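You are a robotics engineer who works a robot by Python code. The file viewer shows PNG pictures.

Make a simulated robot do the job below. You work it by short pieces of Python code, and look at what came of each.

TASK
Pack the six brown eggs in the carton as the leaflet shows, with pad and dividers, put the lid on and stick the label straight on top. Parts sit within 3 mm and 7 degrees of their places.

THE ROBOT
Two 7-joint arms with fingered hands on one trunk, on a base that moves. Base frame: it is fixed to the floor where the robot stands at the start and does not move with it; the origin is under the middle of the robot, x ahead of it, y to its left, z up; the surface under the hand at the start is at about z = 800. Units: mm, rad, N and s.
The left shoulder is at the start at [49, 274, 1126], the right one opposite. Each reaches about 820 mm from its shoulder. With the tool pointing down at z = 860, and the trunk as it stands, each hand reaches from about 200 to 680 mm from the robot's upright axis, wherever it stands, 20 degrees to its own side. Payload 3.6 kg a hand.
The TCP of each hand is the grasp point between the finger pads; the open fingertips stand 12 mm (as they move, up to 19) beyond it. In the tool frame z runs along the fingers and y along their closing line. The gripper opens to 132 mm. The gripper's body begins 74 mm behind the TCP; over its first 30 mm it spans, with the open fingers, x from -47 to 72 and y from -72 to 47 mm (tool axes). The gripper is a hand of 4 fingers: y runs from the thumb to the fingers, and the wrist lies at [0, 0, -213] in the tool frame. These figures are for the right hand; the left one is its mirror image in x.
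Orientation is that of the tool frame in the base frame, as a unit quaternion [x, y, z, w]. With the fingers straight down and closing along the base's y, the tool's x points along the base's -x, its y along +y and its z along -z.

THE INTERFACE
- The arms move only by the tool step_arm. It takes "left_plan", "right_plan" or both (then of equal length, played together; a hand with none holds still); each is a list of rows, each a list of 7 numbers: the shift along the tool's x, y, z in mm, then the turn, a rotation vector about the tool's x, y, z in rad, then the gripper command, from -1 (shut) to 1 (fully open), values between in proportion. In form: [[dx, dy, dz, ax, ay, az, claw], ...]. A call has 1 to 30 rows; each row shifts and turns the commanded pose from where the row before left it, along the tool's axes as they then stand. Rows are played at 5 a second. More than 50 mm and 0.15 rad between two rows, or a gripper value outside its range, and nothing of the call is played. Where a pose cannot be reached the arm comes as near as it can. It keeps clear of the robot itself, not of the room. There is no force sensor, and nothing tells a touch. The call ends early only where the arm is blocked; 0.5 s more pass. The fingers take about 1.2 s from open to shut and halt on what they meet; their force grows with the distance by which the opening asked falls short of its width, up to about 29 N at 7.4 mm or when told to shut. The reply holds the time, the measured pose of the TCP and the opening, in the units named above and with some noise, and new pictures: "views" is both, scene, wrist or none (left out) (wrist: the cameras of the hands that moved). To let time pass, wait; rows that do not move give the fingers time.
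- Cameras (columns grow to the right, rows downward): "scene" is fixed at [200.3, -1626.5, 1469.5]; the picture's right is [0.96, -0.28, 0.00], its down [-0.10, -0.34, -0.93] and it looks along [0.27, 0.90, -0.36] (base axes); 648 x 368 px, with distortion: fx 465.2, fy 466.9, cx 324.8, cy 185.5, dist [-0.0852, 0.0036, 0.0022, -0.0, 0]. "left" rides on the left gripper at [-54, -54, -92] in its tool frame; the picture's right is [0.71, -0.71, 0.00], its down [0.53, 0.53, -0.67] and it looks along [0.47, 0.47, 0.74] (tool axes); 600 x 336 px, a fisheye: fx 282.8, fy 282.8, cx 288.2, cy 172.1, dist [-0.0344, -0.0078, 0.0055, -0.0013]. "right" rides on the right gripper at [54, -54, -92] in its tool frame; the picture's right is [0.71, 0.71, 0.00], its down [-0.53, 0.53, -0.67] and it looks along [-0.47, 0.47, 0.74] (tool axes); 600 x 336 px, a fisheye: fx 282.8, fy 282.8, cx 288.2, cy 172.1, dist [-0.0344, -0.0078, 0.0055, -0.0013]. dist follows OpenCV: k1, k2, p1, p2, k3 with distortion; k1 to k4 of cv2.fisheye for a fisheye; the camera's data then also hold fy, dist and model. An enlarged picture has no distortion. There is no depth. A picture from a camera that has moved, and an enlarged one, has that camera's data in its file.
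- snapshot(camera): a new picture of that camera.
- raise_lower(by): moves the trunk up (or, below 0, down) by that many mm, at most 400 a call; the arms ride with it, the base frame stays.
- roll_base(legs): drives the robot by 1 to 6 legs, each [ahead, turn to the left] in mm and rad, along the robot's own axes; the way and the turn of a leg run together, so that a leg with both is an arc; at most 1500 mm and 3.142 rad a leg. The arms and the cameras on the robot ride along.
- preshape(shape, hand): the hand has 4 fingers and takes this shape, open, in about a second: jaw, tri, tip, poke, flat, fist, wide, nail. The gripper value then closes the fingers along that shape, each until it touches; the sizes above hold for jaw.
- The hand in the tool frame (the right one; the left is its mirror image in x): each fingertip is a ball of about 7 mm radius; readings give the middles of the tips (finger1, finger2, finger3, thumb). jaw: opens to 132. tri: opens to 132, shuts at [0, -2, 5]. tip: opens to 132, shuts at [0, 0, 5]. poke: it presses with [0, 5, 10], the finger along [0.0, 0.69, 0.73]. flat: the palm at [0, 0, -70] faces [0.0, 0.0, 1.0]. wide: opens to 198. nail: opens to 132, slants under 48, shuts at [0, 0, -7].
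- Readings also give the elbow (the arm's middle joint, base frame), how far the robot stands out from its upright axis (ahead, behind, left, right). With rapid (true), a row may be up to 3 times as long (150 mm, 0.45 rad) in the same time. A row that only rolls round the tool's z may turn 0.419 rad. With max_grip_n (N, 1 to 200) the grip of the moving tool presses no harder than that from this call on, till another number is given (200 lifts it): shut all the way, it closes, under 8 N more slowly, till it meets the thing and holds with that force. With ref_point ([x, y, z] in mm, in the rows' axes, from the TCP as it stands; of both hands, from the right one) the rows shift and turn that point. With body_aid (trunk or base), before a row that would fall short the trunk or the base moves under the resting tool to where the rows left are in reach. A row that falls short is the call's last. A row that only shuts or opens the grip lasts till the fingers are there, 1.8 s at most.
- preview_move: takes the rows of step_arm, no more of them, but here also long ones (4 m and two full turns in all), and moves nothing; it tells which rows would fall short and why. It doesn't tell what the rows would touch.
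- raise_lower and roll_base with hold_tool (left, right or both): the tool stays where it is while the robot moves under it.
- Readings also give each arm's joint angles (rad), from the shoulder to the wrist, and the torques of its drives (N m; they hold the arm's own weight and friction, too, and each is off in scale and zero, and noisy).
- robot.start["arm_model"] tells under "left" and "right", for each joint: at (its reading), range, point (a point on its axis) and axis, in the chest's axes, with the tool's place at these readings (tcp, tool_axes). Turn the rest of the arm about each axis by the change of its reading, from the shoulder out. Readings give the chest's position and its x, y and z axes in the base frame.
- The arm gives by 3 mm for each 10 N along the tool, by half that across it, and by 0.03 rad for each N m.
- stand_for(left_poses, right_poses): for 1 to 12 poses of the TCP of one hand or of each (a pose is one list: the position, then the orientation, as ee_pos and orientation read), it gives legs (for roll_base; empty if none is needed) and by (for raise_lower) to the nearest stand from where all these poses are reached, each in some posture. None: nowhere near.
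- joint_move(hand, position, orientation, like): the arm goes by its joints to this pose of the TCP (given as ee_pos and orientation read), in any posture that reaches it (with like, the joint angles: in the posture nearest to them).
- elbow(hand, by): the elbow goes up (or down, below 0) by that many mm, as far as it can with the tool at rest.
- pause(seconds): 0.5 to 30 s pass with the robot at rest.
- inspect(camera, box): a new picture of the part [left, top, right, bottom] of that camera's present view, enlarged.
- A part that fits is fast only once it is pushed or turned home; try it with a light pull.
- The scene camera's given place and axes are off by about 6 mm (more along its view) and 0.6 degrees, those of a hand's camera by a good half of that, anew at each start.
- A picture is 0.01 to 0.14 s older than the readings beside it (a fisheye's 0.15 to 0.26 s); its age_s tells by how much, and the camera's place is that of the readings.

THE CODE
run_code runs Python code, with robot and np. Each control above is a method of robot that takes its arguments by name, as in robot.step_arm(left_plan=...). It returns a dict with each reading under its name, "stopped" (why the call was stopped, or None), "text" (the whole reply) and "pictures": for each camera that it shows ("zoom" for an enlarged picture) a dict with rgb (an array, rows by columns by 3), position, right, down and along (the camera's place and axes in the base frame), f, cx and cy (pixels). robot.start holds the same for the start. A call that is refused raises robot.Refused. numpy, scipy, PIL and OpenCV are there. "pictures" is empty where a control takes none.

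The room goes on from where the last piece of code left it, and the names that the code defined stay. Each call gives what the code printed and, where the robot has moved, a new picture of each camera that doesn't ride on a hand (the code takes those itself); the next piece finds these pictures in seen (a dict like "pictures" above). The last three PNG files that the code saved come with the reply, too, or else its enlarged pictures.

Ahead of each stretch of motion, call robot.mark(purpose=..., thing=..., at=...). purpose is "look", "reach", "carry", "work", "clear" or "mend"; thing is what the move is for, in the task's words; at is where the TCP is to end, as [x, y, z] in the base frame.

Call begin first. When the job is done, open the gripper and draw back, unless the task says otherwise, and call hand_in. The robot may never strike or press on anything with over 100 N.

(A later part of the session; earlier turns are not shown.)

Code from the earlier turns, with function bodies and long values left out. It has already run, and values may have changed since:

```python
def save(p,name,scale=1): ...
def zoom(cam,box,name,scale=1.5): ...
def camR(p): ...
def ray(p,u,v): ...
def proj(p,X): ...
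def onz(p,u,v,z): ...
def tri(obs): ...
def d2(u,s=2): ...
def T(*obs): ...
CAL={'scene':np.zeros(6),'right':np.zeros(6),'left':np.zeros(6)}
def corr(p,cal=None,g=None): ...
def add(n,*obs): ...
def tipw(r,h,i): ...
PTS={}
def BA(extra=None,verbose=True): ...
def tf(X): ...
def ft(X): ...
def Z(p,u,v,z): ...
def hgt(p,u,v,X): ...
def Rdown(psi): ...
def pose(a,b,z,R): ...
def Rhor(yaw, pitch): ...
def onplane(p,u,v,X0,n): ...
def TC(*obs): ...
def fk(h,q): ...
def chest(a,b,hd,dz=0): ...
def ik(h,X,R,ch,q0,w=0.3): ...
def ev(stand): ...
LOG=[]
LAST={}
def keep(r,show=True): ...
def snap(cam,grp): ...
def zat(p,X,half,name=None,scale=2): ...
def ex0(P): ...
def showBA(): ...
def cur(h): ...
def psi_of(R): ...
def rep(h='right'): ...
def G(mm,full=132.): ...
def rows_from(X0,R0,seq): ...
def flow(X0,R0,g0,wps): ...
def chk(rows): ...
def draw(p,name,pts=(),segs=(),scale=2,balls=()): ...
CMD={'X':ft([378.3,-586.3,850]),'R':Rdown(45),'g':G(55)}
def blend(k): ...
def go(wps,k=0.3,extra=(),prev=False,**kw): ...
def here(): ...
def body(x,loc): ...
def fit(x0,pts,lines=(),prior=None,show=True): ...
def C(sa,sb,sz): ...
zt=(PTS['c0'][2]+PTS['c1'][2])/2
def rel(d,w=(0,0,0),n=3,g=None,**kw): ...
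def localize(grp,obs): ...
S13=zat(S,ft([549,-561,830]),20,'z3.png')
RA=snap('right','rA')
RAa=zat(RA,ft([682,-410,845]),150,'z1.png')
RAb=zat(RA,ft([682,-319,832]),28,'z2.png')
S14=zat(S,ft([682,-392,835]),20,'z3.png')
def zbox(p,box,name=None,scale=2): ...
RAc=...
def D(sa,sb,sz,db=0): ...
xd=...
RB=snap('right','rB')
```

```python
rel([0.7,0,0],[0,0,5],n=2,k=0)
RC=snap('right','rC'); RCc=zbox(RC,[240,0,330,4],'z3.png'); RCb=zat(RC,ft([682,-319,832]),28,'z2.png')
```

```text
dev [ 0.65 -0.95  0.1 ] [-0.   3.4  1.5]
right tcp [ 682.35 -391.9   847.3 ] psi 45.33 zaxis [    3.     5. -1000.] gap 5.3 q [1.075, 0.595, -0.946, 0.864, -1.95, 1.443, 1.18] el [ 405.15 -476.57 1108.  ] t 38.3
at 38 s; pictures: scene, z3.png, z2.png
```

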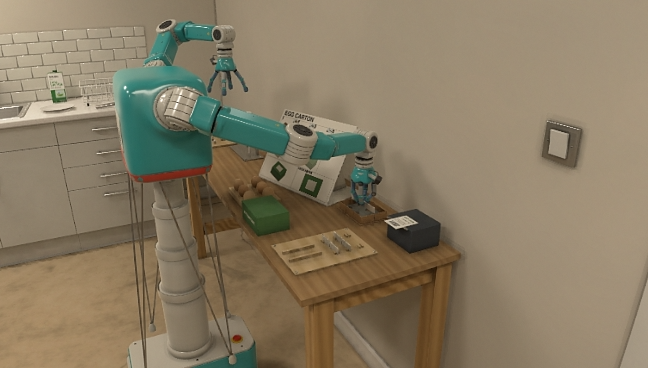

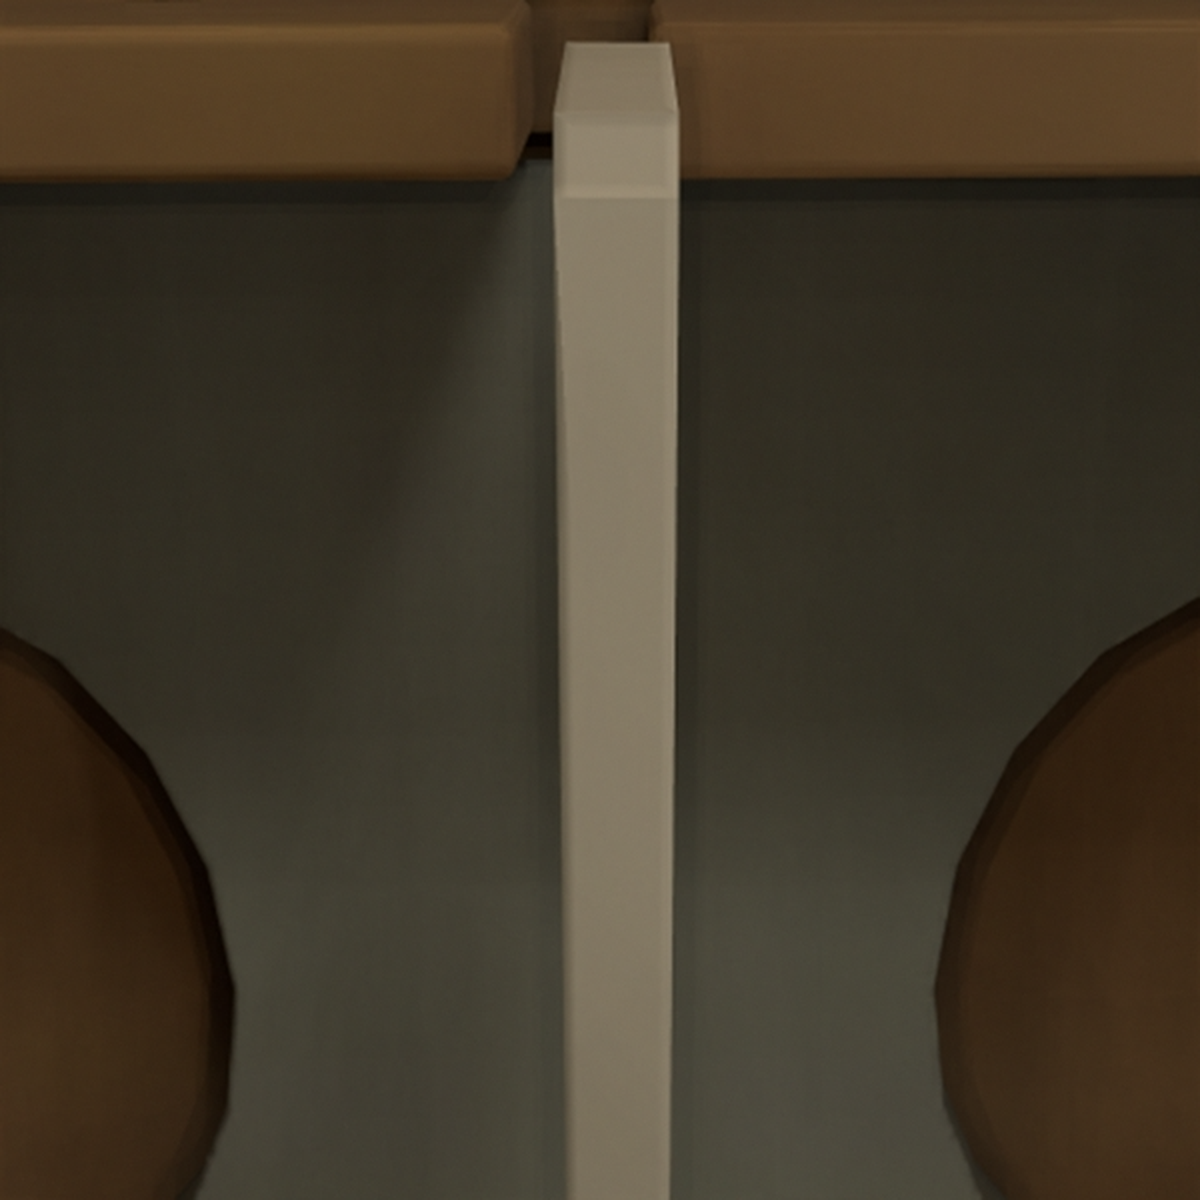

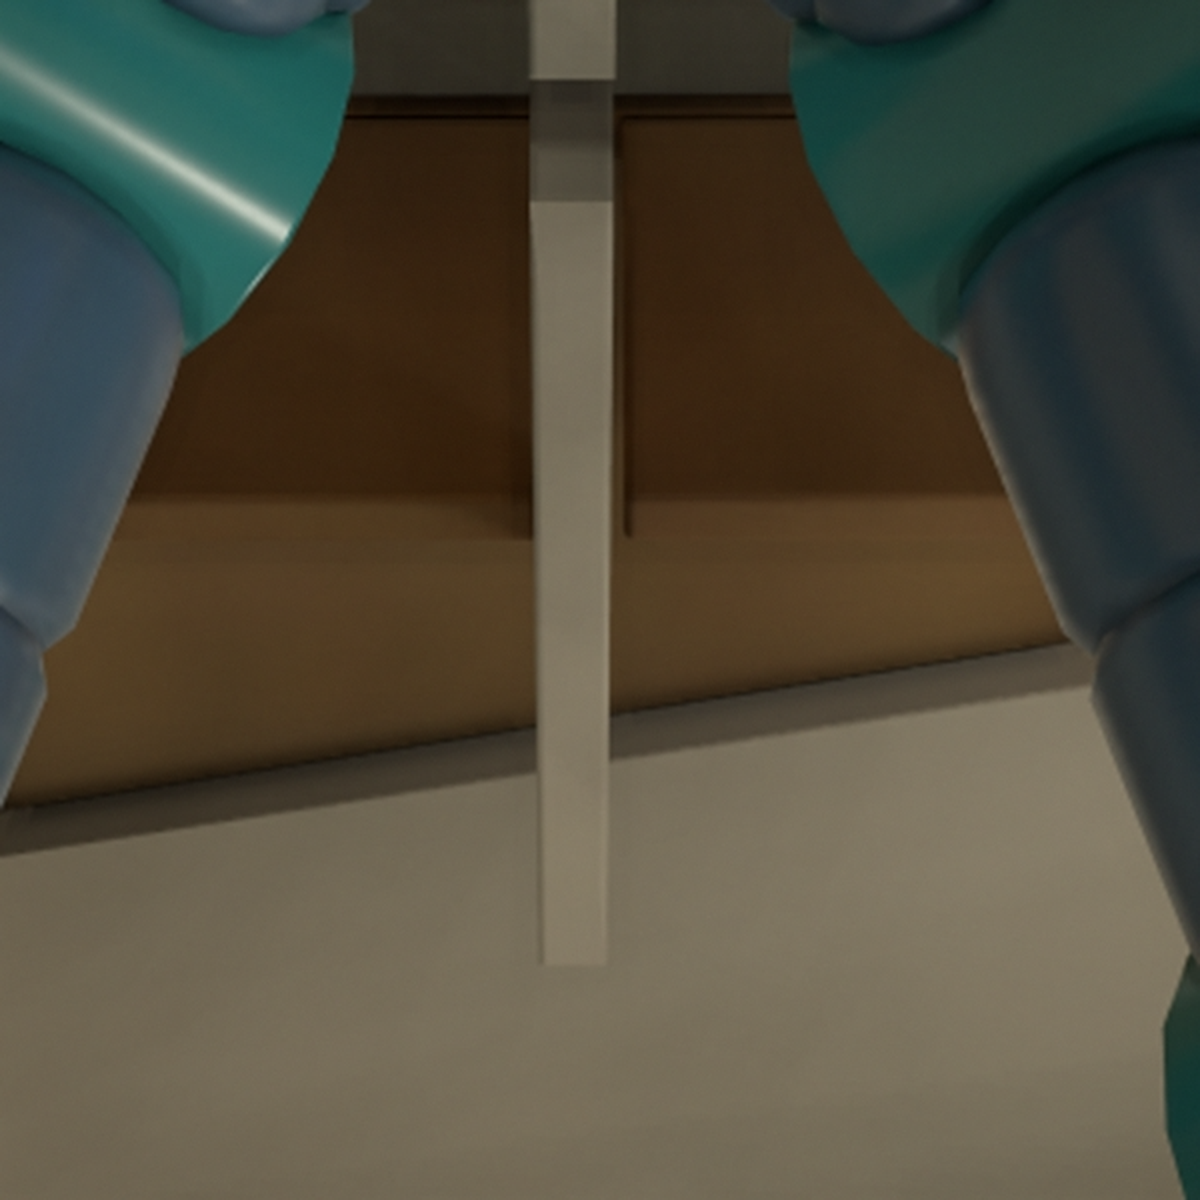

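```python
print(RC['age_s'],RCc['age_s'])
r=keep(robot.pause(seconds=0.5)); rep(); print(LAST['chest position'],LAST['chest axes'],LAST['robot x, y, heading'])
for L in LOG[-5:]: print(L['t'],L['chest position'],L['chest axes'][0],L['robot x, y, heading'],L['right_joint angles'])
RD=snap('right','rD'); RDc=zbox(RD,[240,0,330,4],'z3.png'); RDb=zbox(RD,[258,222,314,278],'z2.png')
```

```text
0.243 0.243
right tcp [ 682.37 -391.8   847.3 ] psi 45.33 zaxis [    3.     5. -1000.] gap 5.3 q [1.075, 0.595, -0.946, 0.866, -1.95, 1.443, 1.18] el [ 405.15 -476.57 1108.  ] t 38.8
[112.4, -76.6, 1204.3] [[0.9849, 0.1725, -0.0141], [-0.1726, 0.985, 0.0], [0.0139, 0.0025, 0.9999]] [110.9, -75.8, 0.175]
32.0 [112.3, -76.6, 1204.2] [0.9849, 0.1725, -0.0141] [110.9, -75.8, 0.175] [0.641, 1.134, -0.82, 1.438, -1.857, 1.346, 1.141]
36.5 [112.4, -76.6, 1204.3] [0.9849, 0.1726, -0.0141] [110.9, -75.8, 0.175] [1.079, 0.597, -0.948, 0.869, -1.951, 1.45, 1.185]
37.7 [112.4, -76.7, 1204.3] [0.9849, 0.1725, -0.0141] [110.9, -75.8, 0.175] [1.072, 0.599, -0.946, 0.873, -1.951, 1.443, 1.194]
38.3 [112.4, -76.6, 1204.3] [0.9849, 0.1725, -0.0142] [110.9, -75.8, 0.175] [1.075, 0.595, -0.946, 0.864, -1.95, 1.443, 1.18]
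38.8 [112.4, -76.6, 1204.3] [0.9849, 0.1725, -0.0141] [110.9, -75.8, 0.175] [1.075, 0.595, -0.946, 0.866, -1.95, 1.443, 1.18]
at 39 s; pictures: scene, z3.png, z2.png
```

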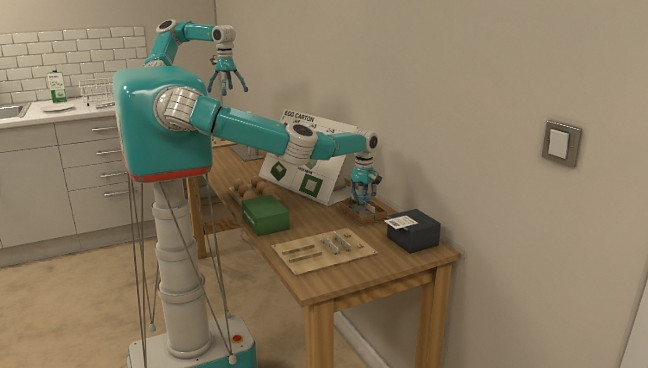

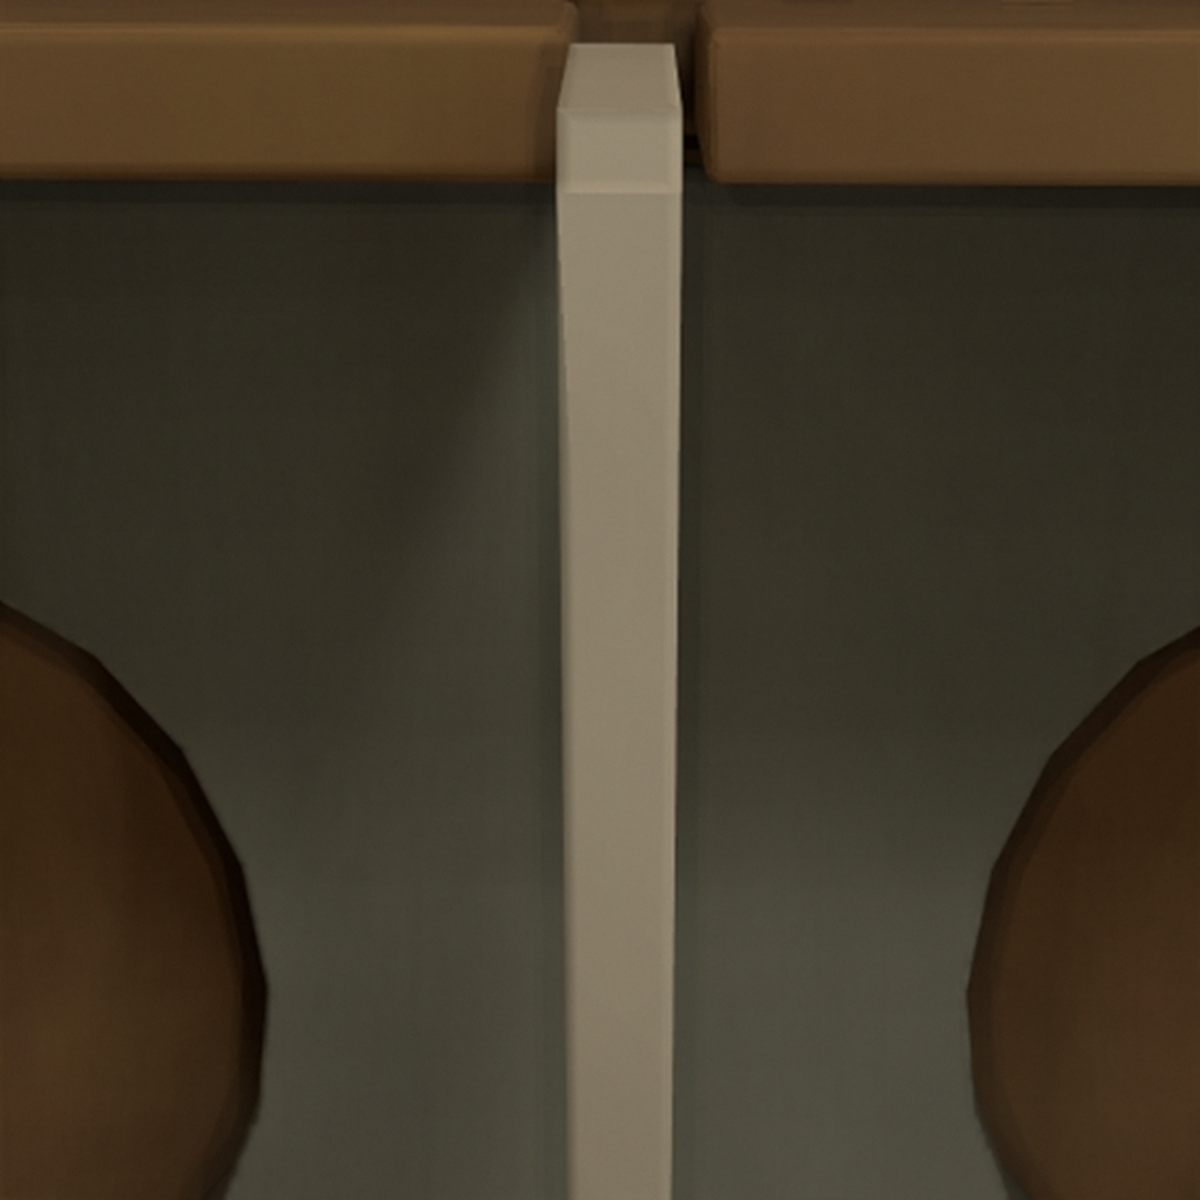

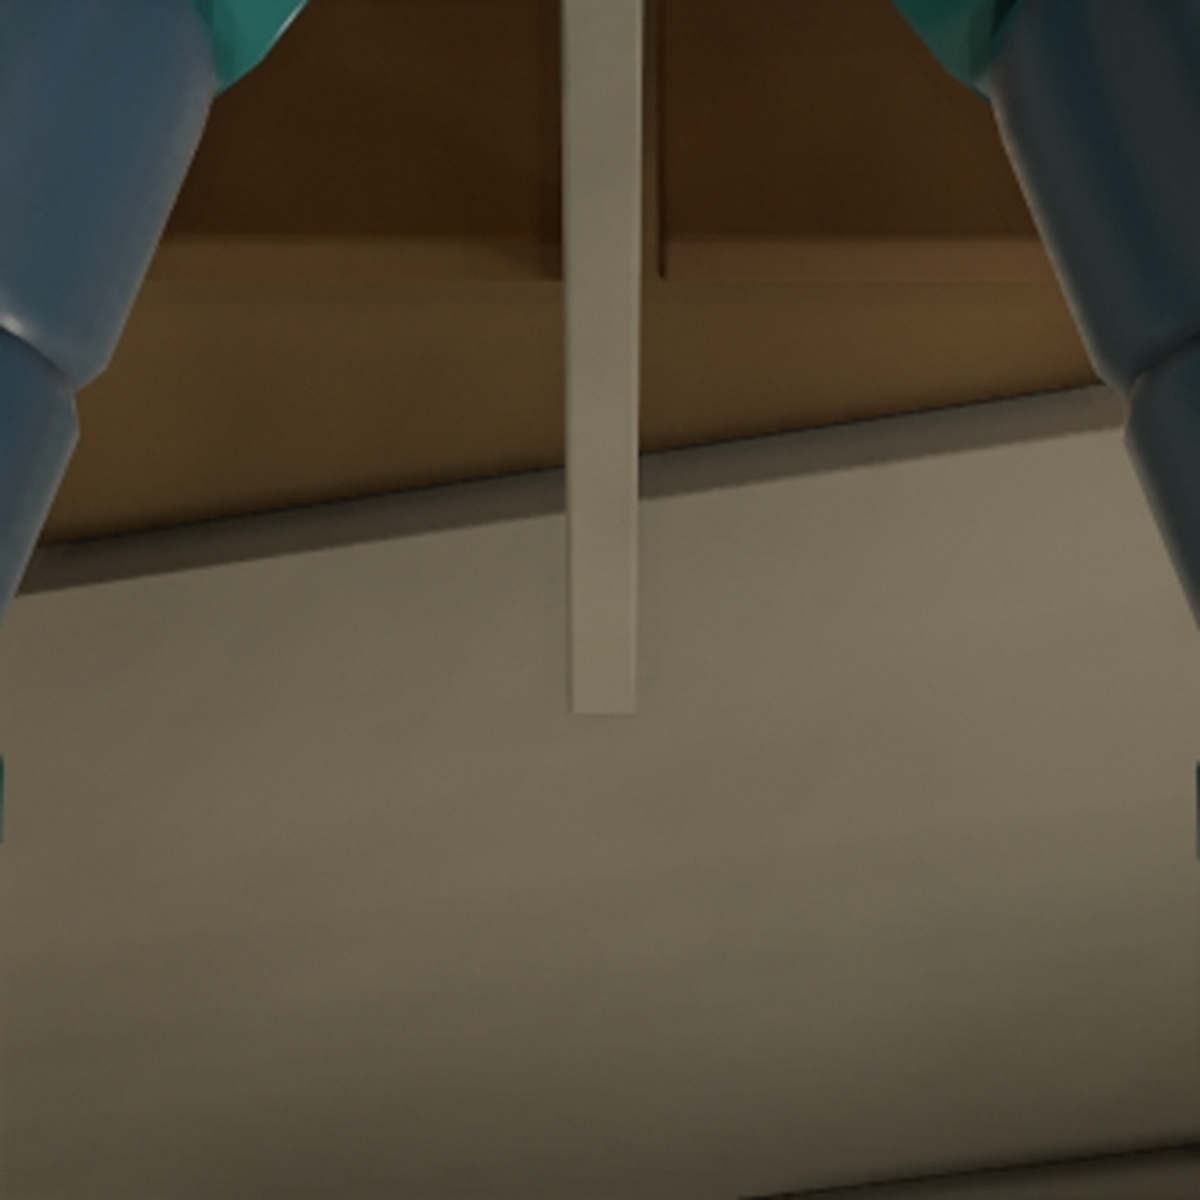

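```python
x=here()
go([(x+[-0.3,0,-0.6],CMD['R'],-1,2),(x+[-0.3,0,-5],CMD['R'],-1,4)],extra=[-1],k=0)
RE=snap('right','rE'); REc=zbox(RE,[230,0,340,4],'z1.png'); REb=zbox(RE,[258,215,314,271],'z2.png')
S=snap('scene','s'); S15=zat(S,ft([682,-392,835]),20,'z3.png')
```

```text
dev [-0.25 -0.23  0.  ] [-0.   3.4 -0.3]
right tcp [ 681.15 -391.18  842.2 ] psi 45.23 zaxis [    3.     5. -1000.] gap 5.0 q [1.068, 0.59, -0.949, 0.855, -1.951, 1.433, 1.176] el [ 406.19 -474.12 1107.8 ] t 40.7
at 41 s; pictures: scene, z1.png, z2.png, z3.png
```

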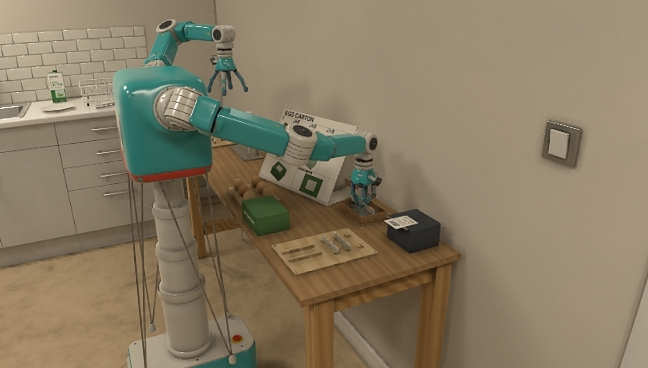

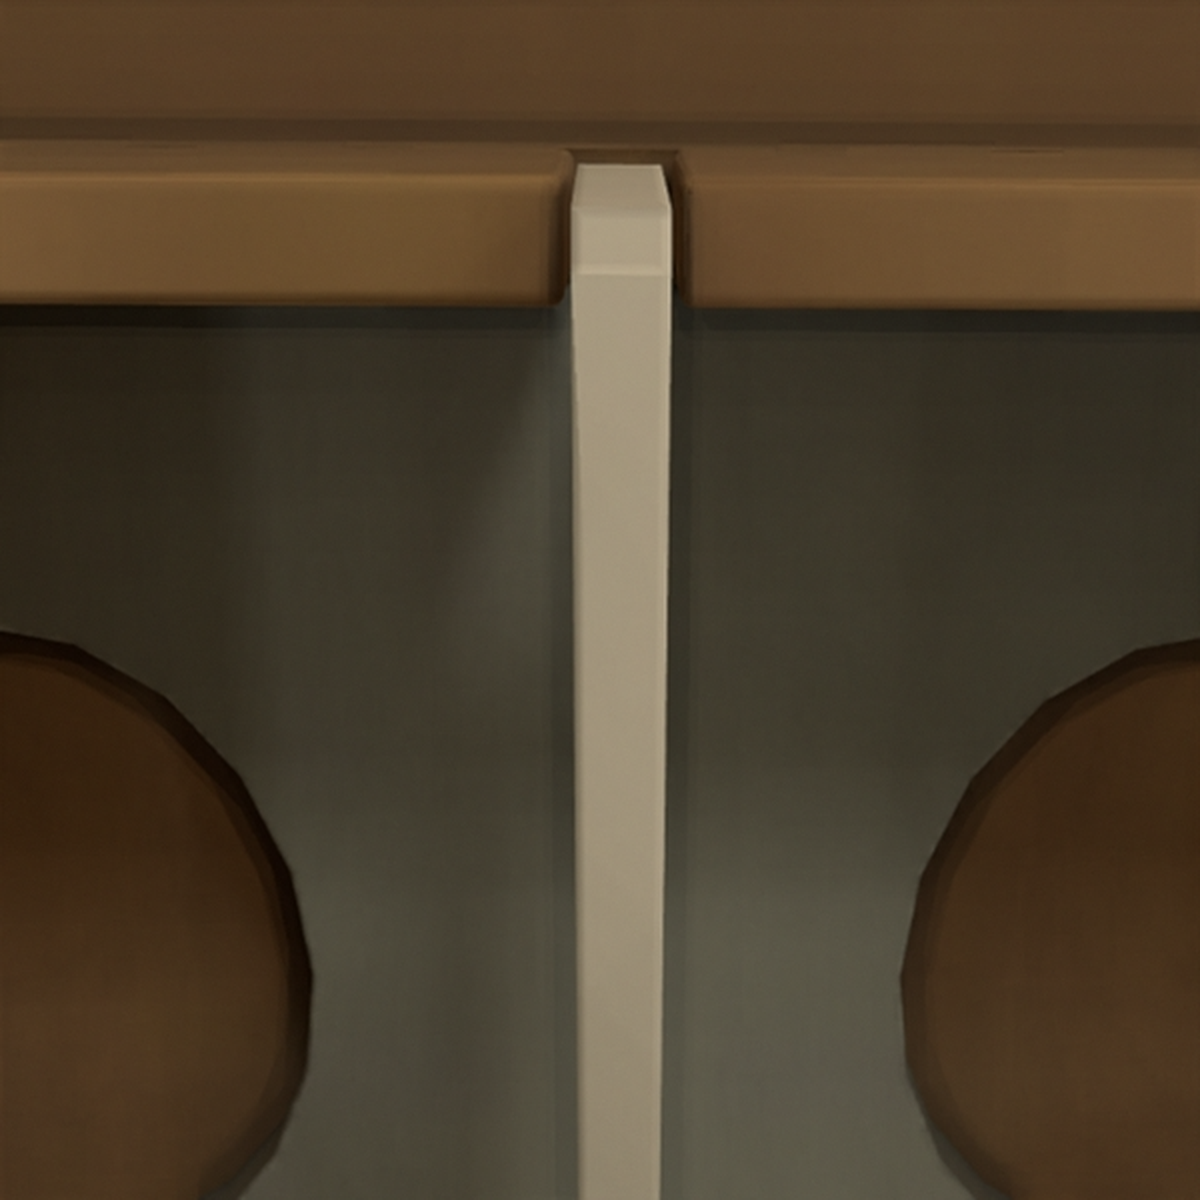

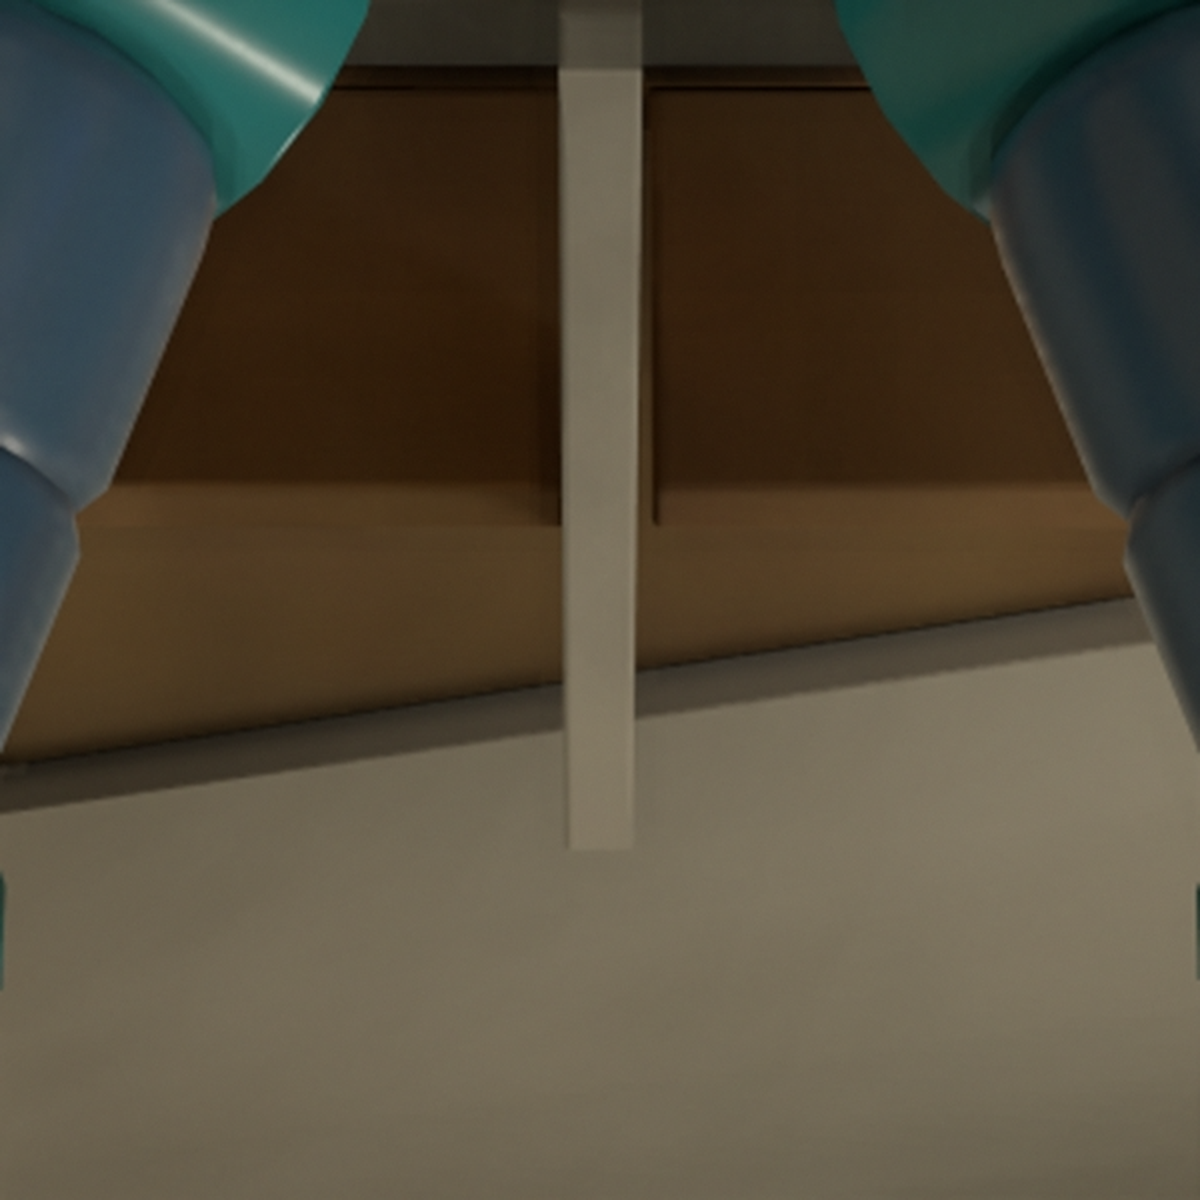

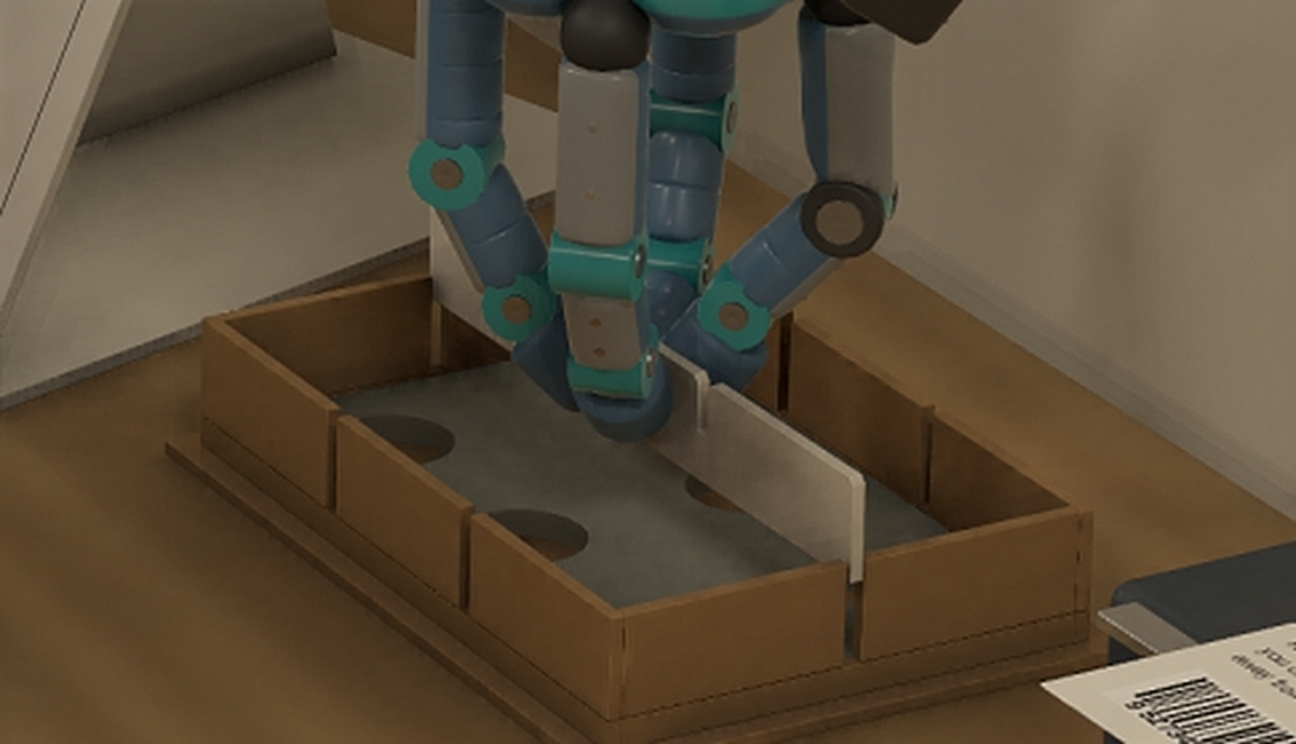

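```python
rel([0,0,-15.5],n=6,extra=[-1],k=0)
RF=snap('right','rF'); RFa=zat(RF,ft([682,-410,822]),160,'z1.png'); RFc=zbox(RF,[230,0,340,4],'z2.png')
S=snap('scene','s'); S16=zat(S,ft([682,-392,830]),20,'z3.png')
```

```text
dev [1.35 0.2  0.7 ] [-0.   3.4  1.5]
right tcp [ 682.75 -390.75  827.4 ] psi 45.33 zaxis [    3.     5. -1000.] gap 5.2 q [1.061, 0.562, -0.958, 0.805, -1.958, 1.4, 1.154] el [ 409.31 -471.92 1099.5 ] t 42.6
at 43 s; pictures: scene, z1.png, z2.png, z3.png
```

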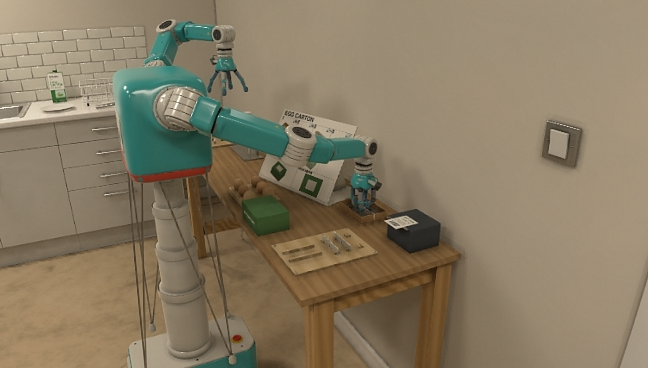

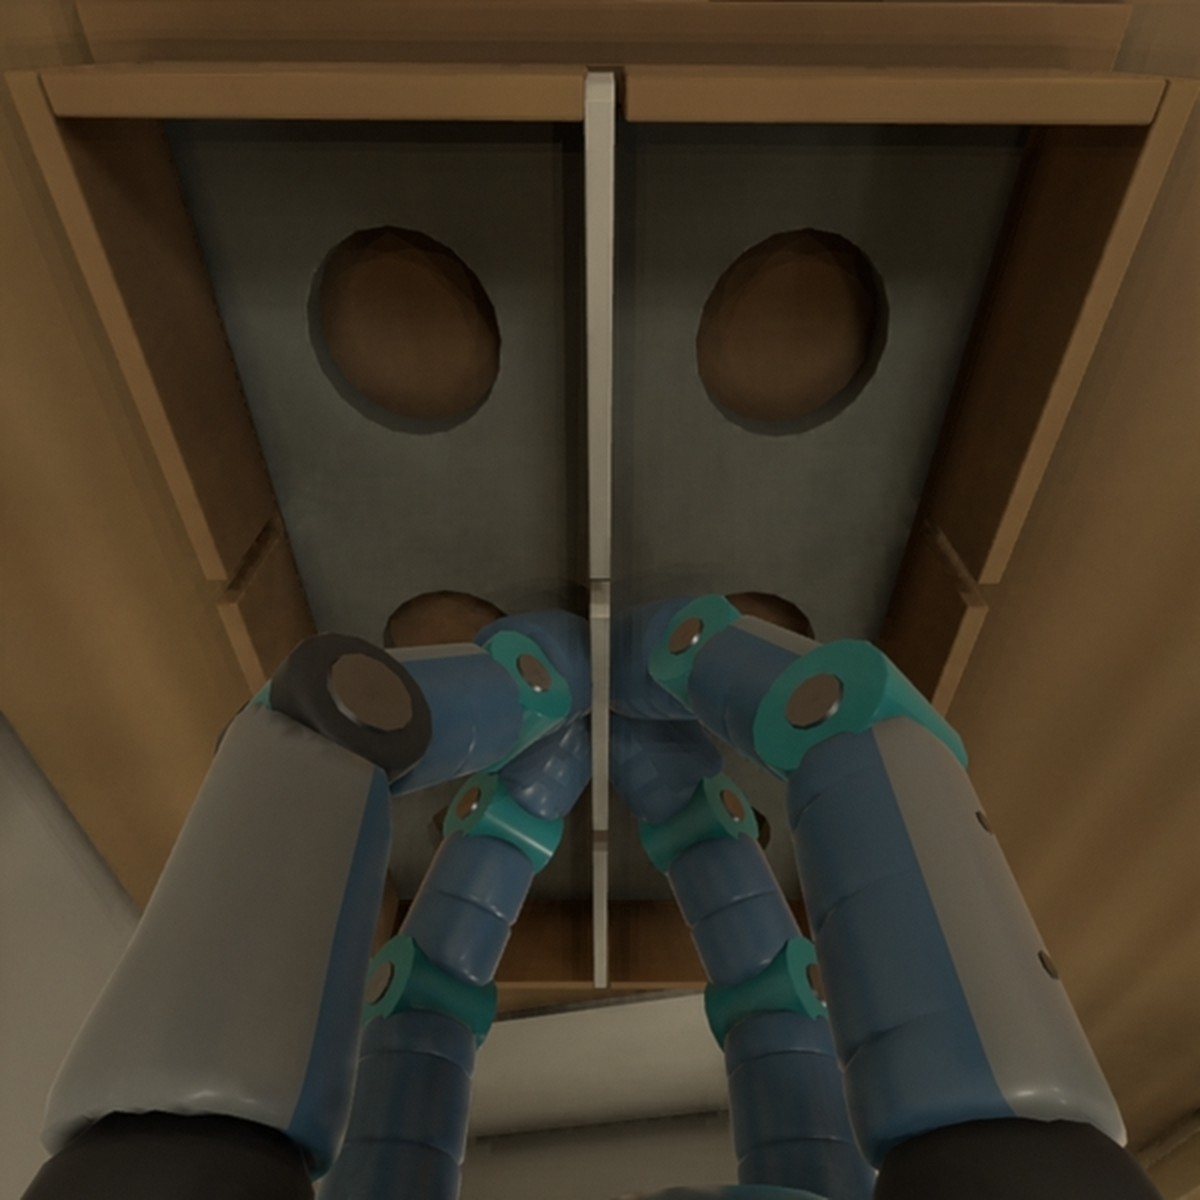

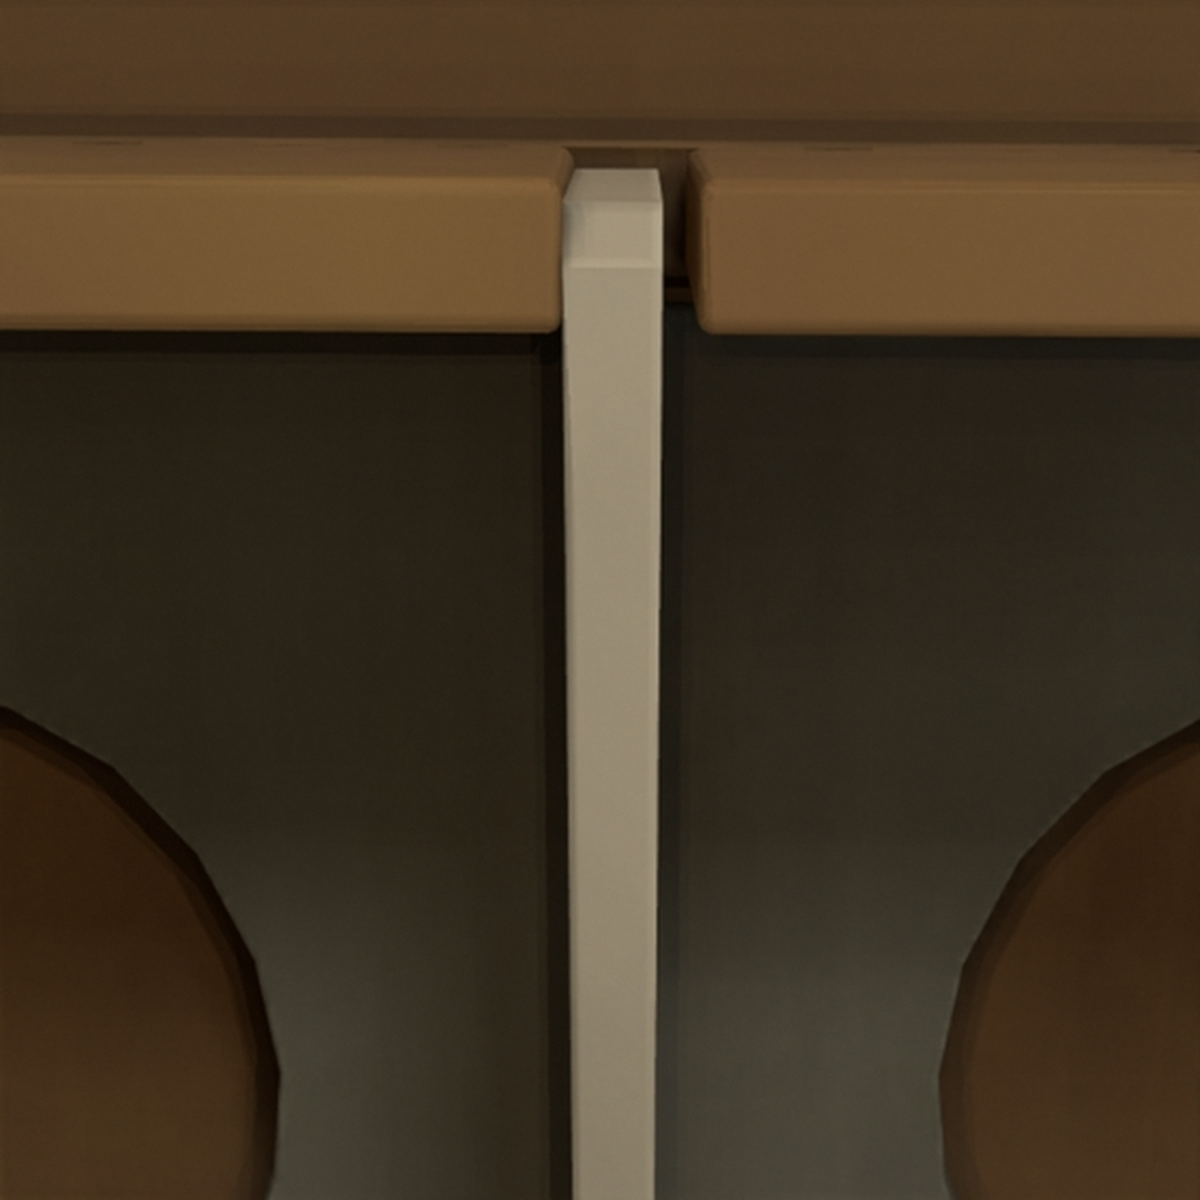

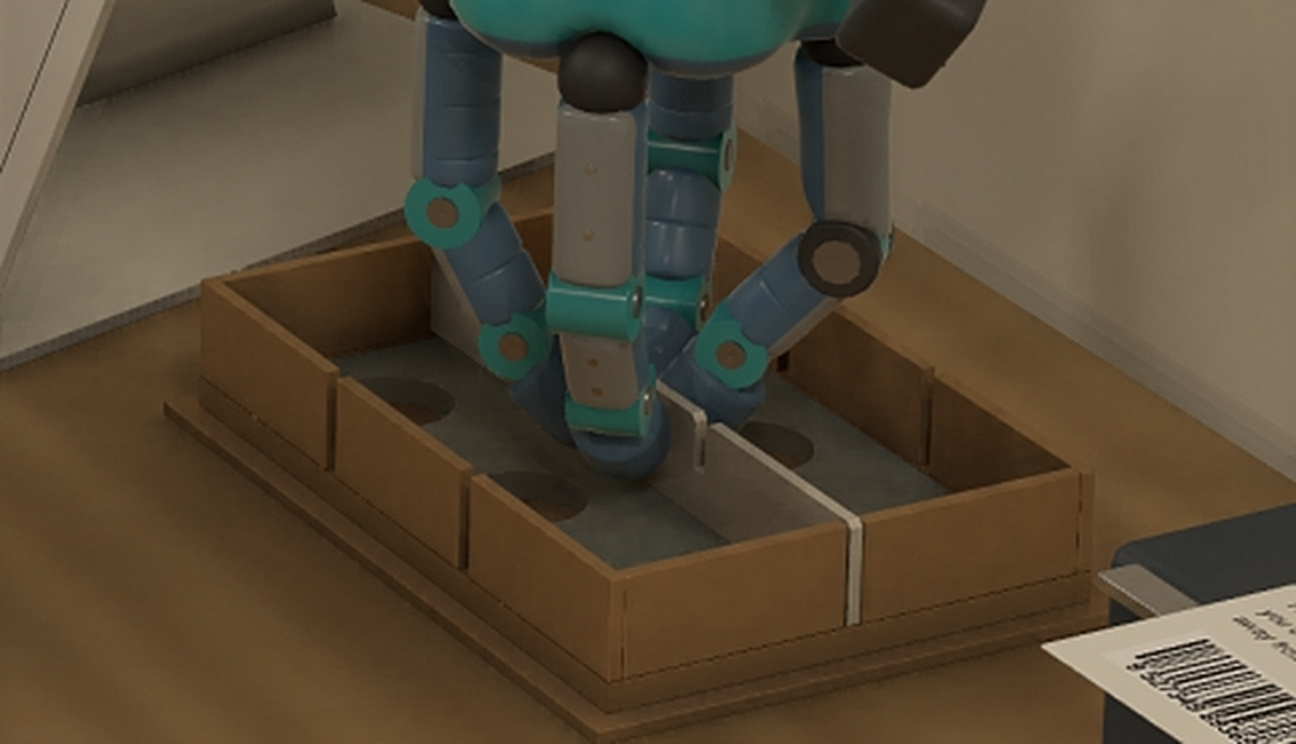

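```python
RFd=zat(RF,ft([682,-416,826]),20,'z1.png'); RFe=zat(RF,ft([682,-345,826]),32,'z2.png')
print('side slots',[tf(Z(RFa,u,v,zt)) for u,v in [(206,580),(228,580),(216,604),(238,604),(980,583),(1001,583),(968,606),(990,606)]])
print('corners',tf(Z(RFa,4,72,zt)),tf(Z(RFa,1194,81,zt)))
print('near wall',tf(Z(RFc,540,178,zt)),tf(Z(RFc,540,333,zt)),'div',tf(Z(RFc,614,268,zt+0.3)),tf(Z(RFc,614,201,zt-1.2)),tf(Z(RFc,614,169,808.5)),tf(Z(RFc,614,148,808.3)))
```

```text
side slots [array([ 732.65, -416.73,  828.08]), array([ 729.85, -416.75,  828.08]), array([ 732.59, -413.14,  828.08]), array([ 729.72, -413.17,  828.08]), array([ 633.96, -417.24,  828.08]), array([ 631.29, -417.26,  828.08]), array([ 634.36, -413.78,  828.08]), array([ 631.48, -413.81,  828.08])]
corners [ 732.65 -465.55  828.08] [ 632.49 -465.87  828.08]
near wall [ 684.46 -465.77  828.08] [ 684.51 -462.77  828.08] div [ 682.61 -464.09  828.38] [ 682.63 -465.31  826.88] [ 682.76 -465.28  808.5 ] [ 682.77 -465.75  808.3 ]
at 43 s; pictures: z1.png, z2.png
```

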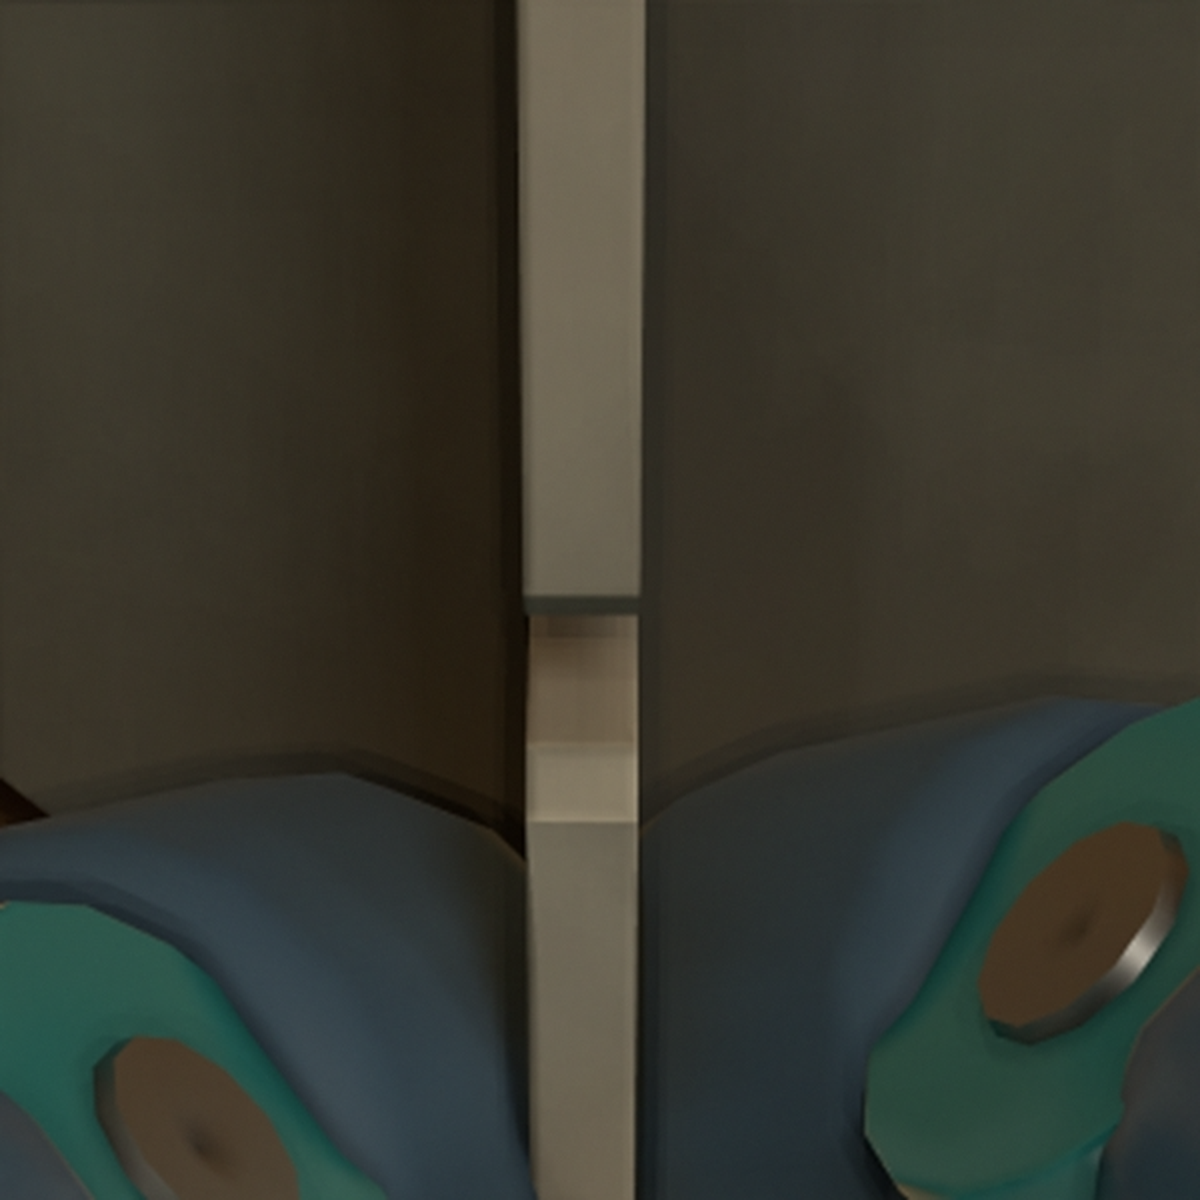

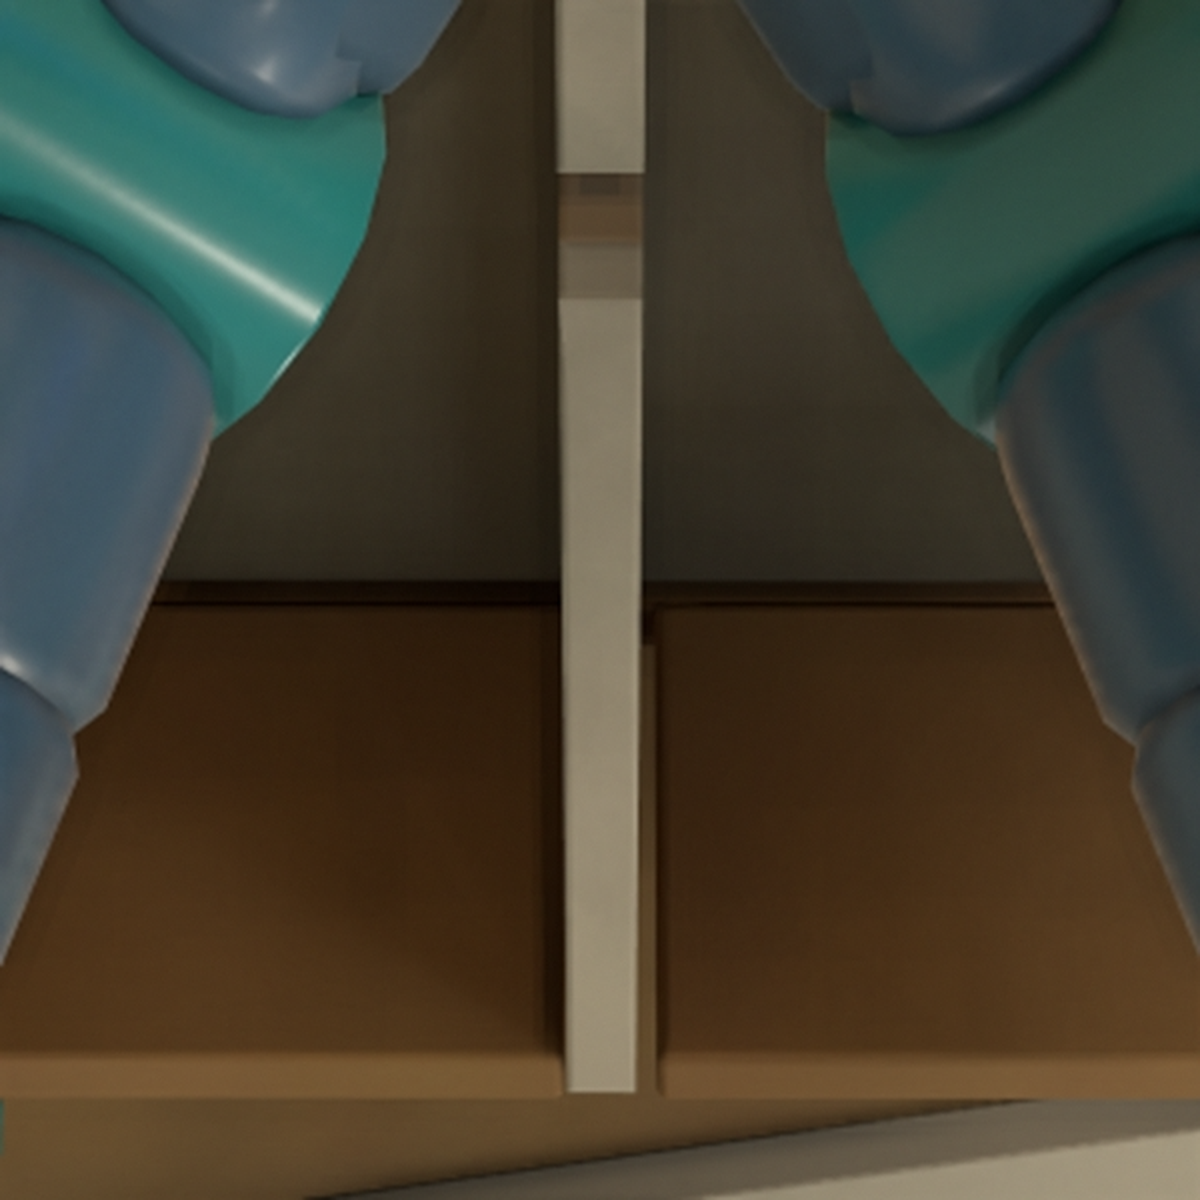

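```python
print('notch',tf(Z(RFd,582,596,zt+.2)),tf(Z(RFd,582,822,zt+.2)),tf(Z(RFd,582,744,zt-1)),tf(Z(RFd,582,614,zt-1)))
print('far notch',tf(Z(RFe,600,172,zt+.2)),tf(Z(RFe,600,298,zt+.2)),'far wall',tf(Z(RFe,700,1052,zt)),tf(Z(RFe,700,1099,zt)),'end',tf(Z(RFe,600,1093,zt+.2)))
zb=tf(hgt(S13,570,698,PTS['d2a']))[2]; print('board z',zb)
b=Z(S13,525,697,zb); print('block',tf(b),tf(hgt(S13,524,665,b)),tf(Z(S13,472,652,zb)))
BA(ex0,False); print(CAL)
for n in ('d1a','d1b','d2a','d2b','d3a','d3b','c0','c1'): print(n,tf(PTS[n]))
```

```text
notch [ 682.45 -417.56  828.28] [ 682.44 -411.72  828.28] [ 682.45 -413.01  827.08] [ 682.46 -416.38  827.08]
far notch [ 682.28 -368.63  828.28] [ 682.26 -362.82  828.28] far wall [ 678.44 -318.67  828.08] [ 678.37 -315.28  828.08] end [ 682.11 -316.04  828.28]
board z 805.4360973731283
block [ 502.52 -607.4   805.44] [ 502.31 -607.28  811.06] [ 502.11 -591.19  805.44]
{'scene': array([-2.07,  0.83, -0.35, -6.48,  2.39,  3.16]), 'right': array([ -0.62,  -4.16,   3.87, -15.57,   4.96,   0.01]), 'left': array([-2.  ,  0.23, -0.17,  1.6 , -0.31, -1.71])}
d1a [ 469.75 -611.11  824.96]
d1b [ 469.49 -510.85  824.88]
d2a [ 509.93 -610.97  825.05]
d2b [ 509.44 -510.8   824.91]
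d3a [ 549.94 -634.97  824.59]
d3b [ 549.53 -487.54  824.6 ]
c0 [ 632.2  -465.64  828.11]
c1 [ 732.52 -465.58  828.11]
at 43 s; pictures: none, as the robot has not moved
```

```python
rel([0,-0.5,-0.3],n=2,k=0)
x=here()
robot.mark(purpose='clear',thing='long divider',at=[float(v) for v in ft([x[0],x[1],855])])
go([],extra=[G(24)],k=0)
RG=snap('right','rG'); RGa=zat(RG,ft([682,-410,822]),160,'z2.png')
dd=tf((PTS['d2a']+PTS['d2b'])/2); T_=np.array([dd[0],dd[1]-23,825.3])
robot.mark(purpose='reach',thing='short divider',at=[float(v) for v in ft(T_)])
wp=[([x[0],x[1],850],Rdown(45),G(24),3),([645,-435,866],Rdown(45),G(26),3),(T_+[3,3,33],Rdown(45),G(26),6),(T_+[0,0,20],Rdown(45),G(26),2),(T_,Rdown(45),G(26),4)]
go(wp,extra=[G(26)],k=0.2)
RH=snap('right','rH'); RHa=zat(RH,ft([T_[0],T_[1],822]),150,'z1.png')
```

```text
dev [ 0.58 -1.4   0.7 ] [-0.   3.4  1.5]
right tcp [ 681.98 -392.85  827.1 ] psi 45.33 zaxis [    3.     5. -1000.] gap 5.2 q [1.061, 0.562, -0.958, 0.801, -1.957, 1.4, 1.15] el [ 409.31 -471.92 1099.5 ] t 43.5
dev [ 0.56 -1.5   0.7 ] [-0.   3.4 -0.3]
right tcp [ 681.96 -392.95  827.1 ] psi 45.23 zaxis [    3.     5. -1000.] gap 25.7 q [1.061, 0.562, -0.958, 0.801, -1.957, 1.4, 1.15] el [ 409.31 -471.92 1099.5 ] t 44.7
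dev [-1.32 -0.54  0.2 ] [-1.3 -2.5 -1.4]
right tcp [ 508.36 -584.43  825.5 ] psi 44.92 zaxis [    3.    -1. -1000.] gap 24.4 q [0.522, 1.246, -0.778, 1.56, -1.829, 1.299, 1.148] el [ 241.72 -655.22 1123.9 ] t 48.6
at 49 s; pictures: scene, z2.png, z1.png
```

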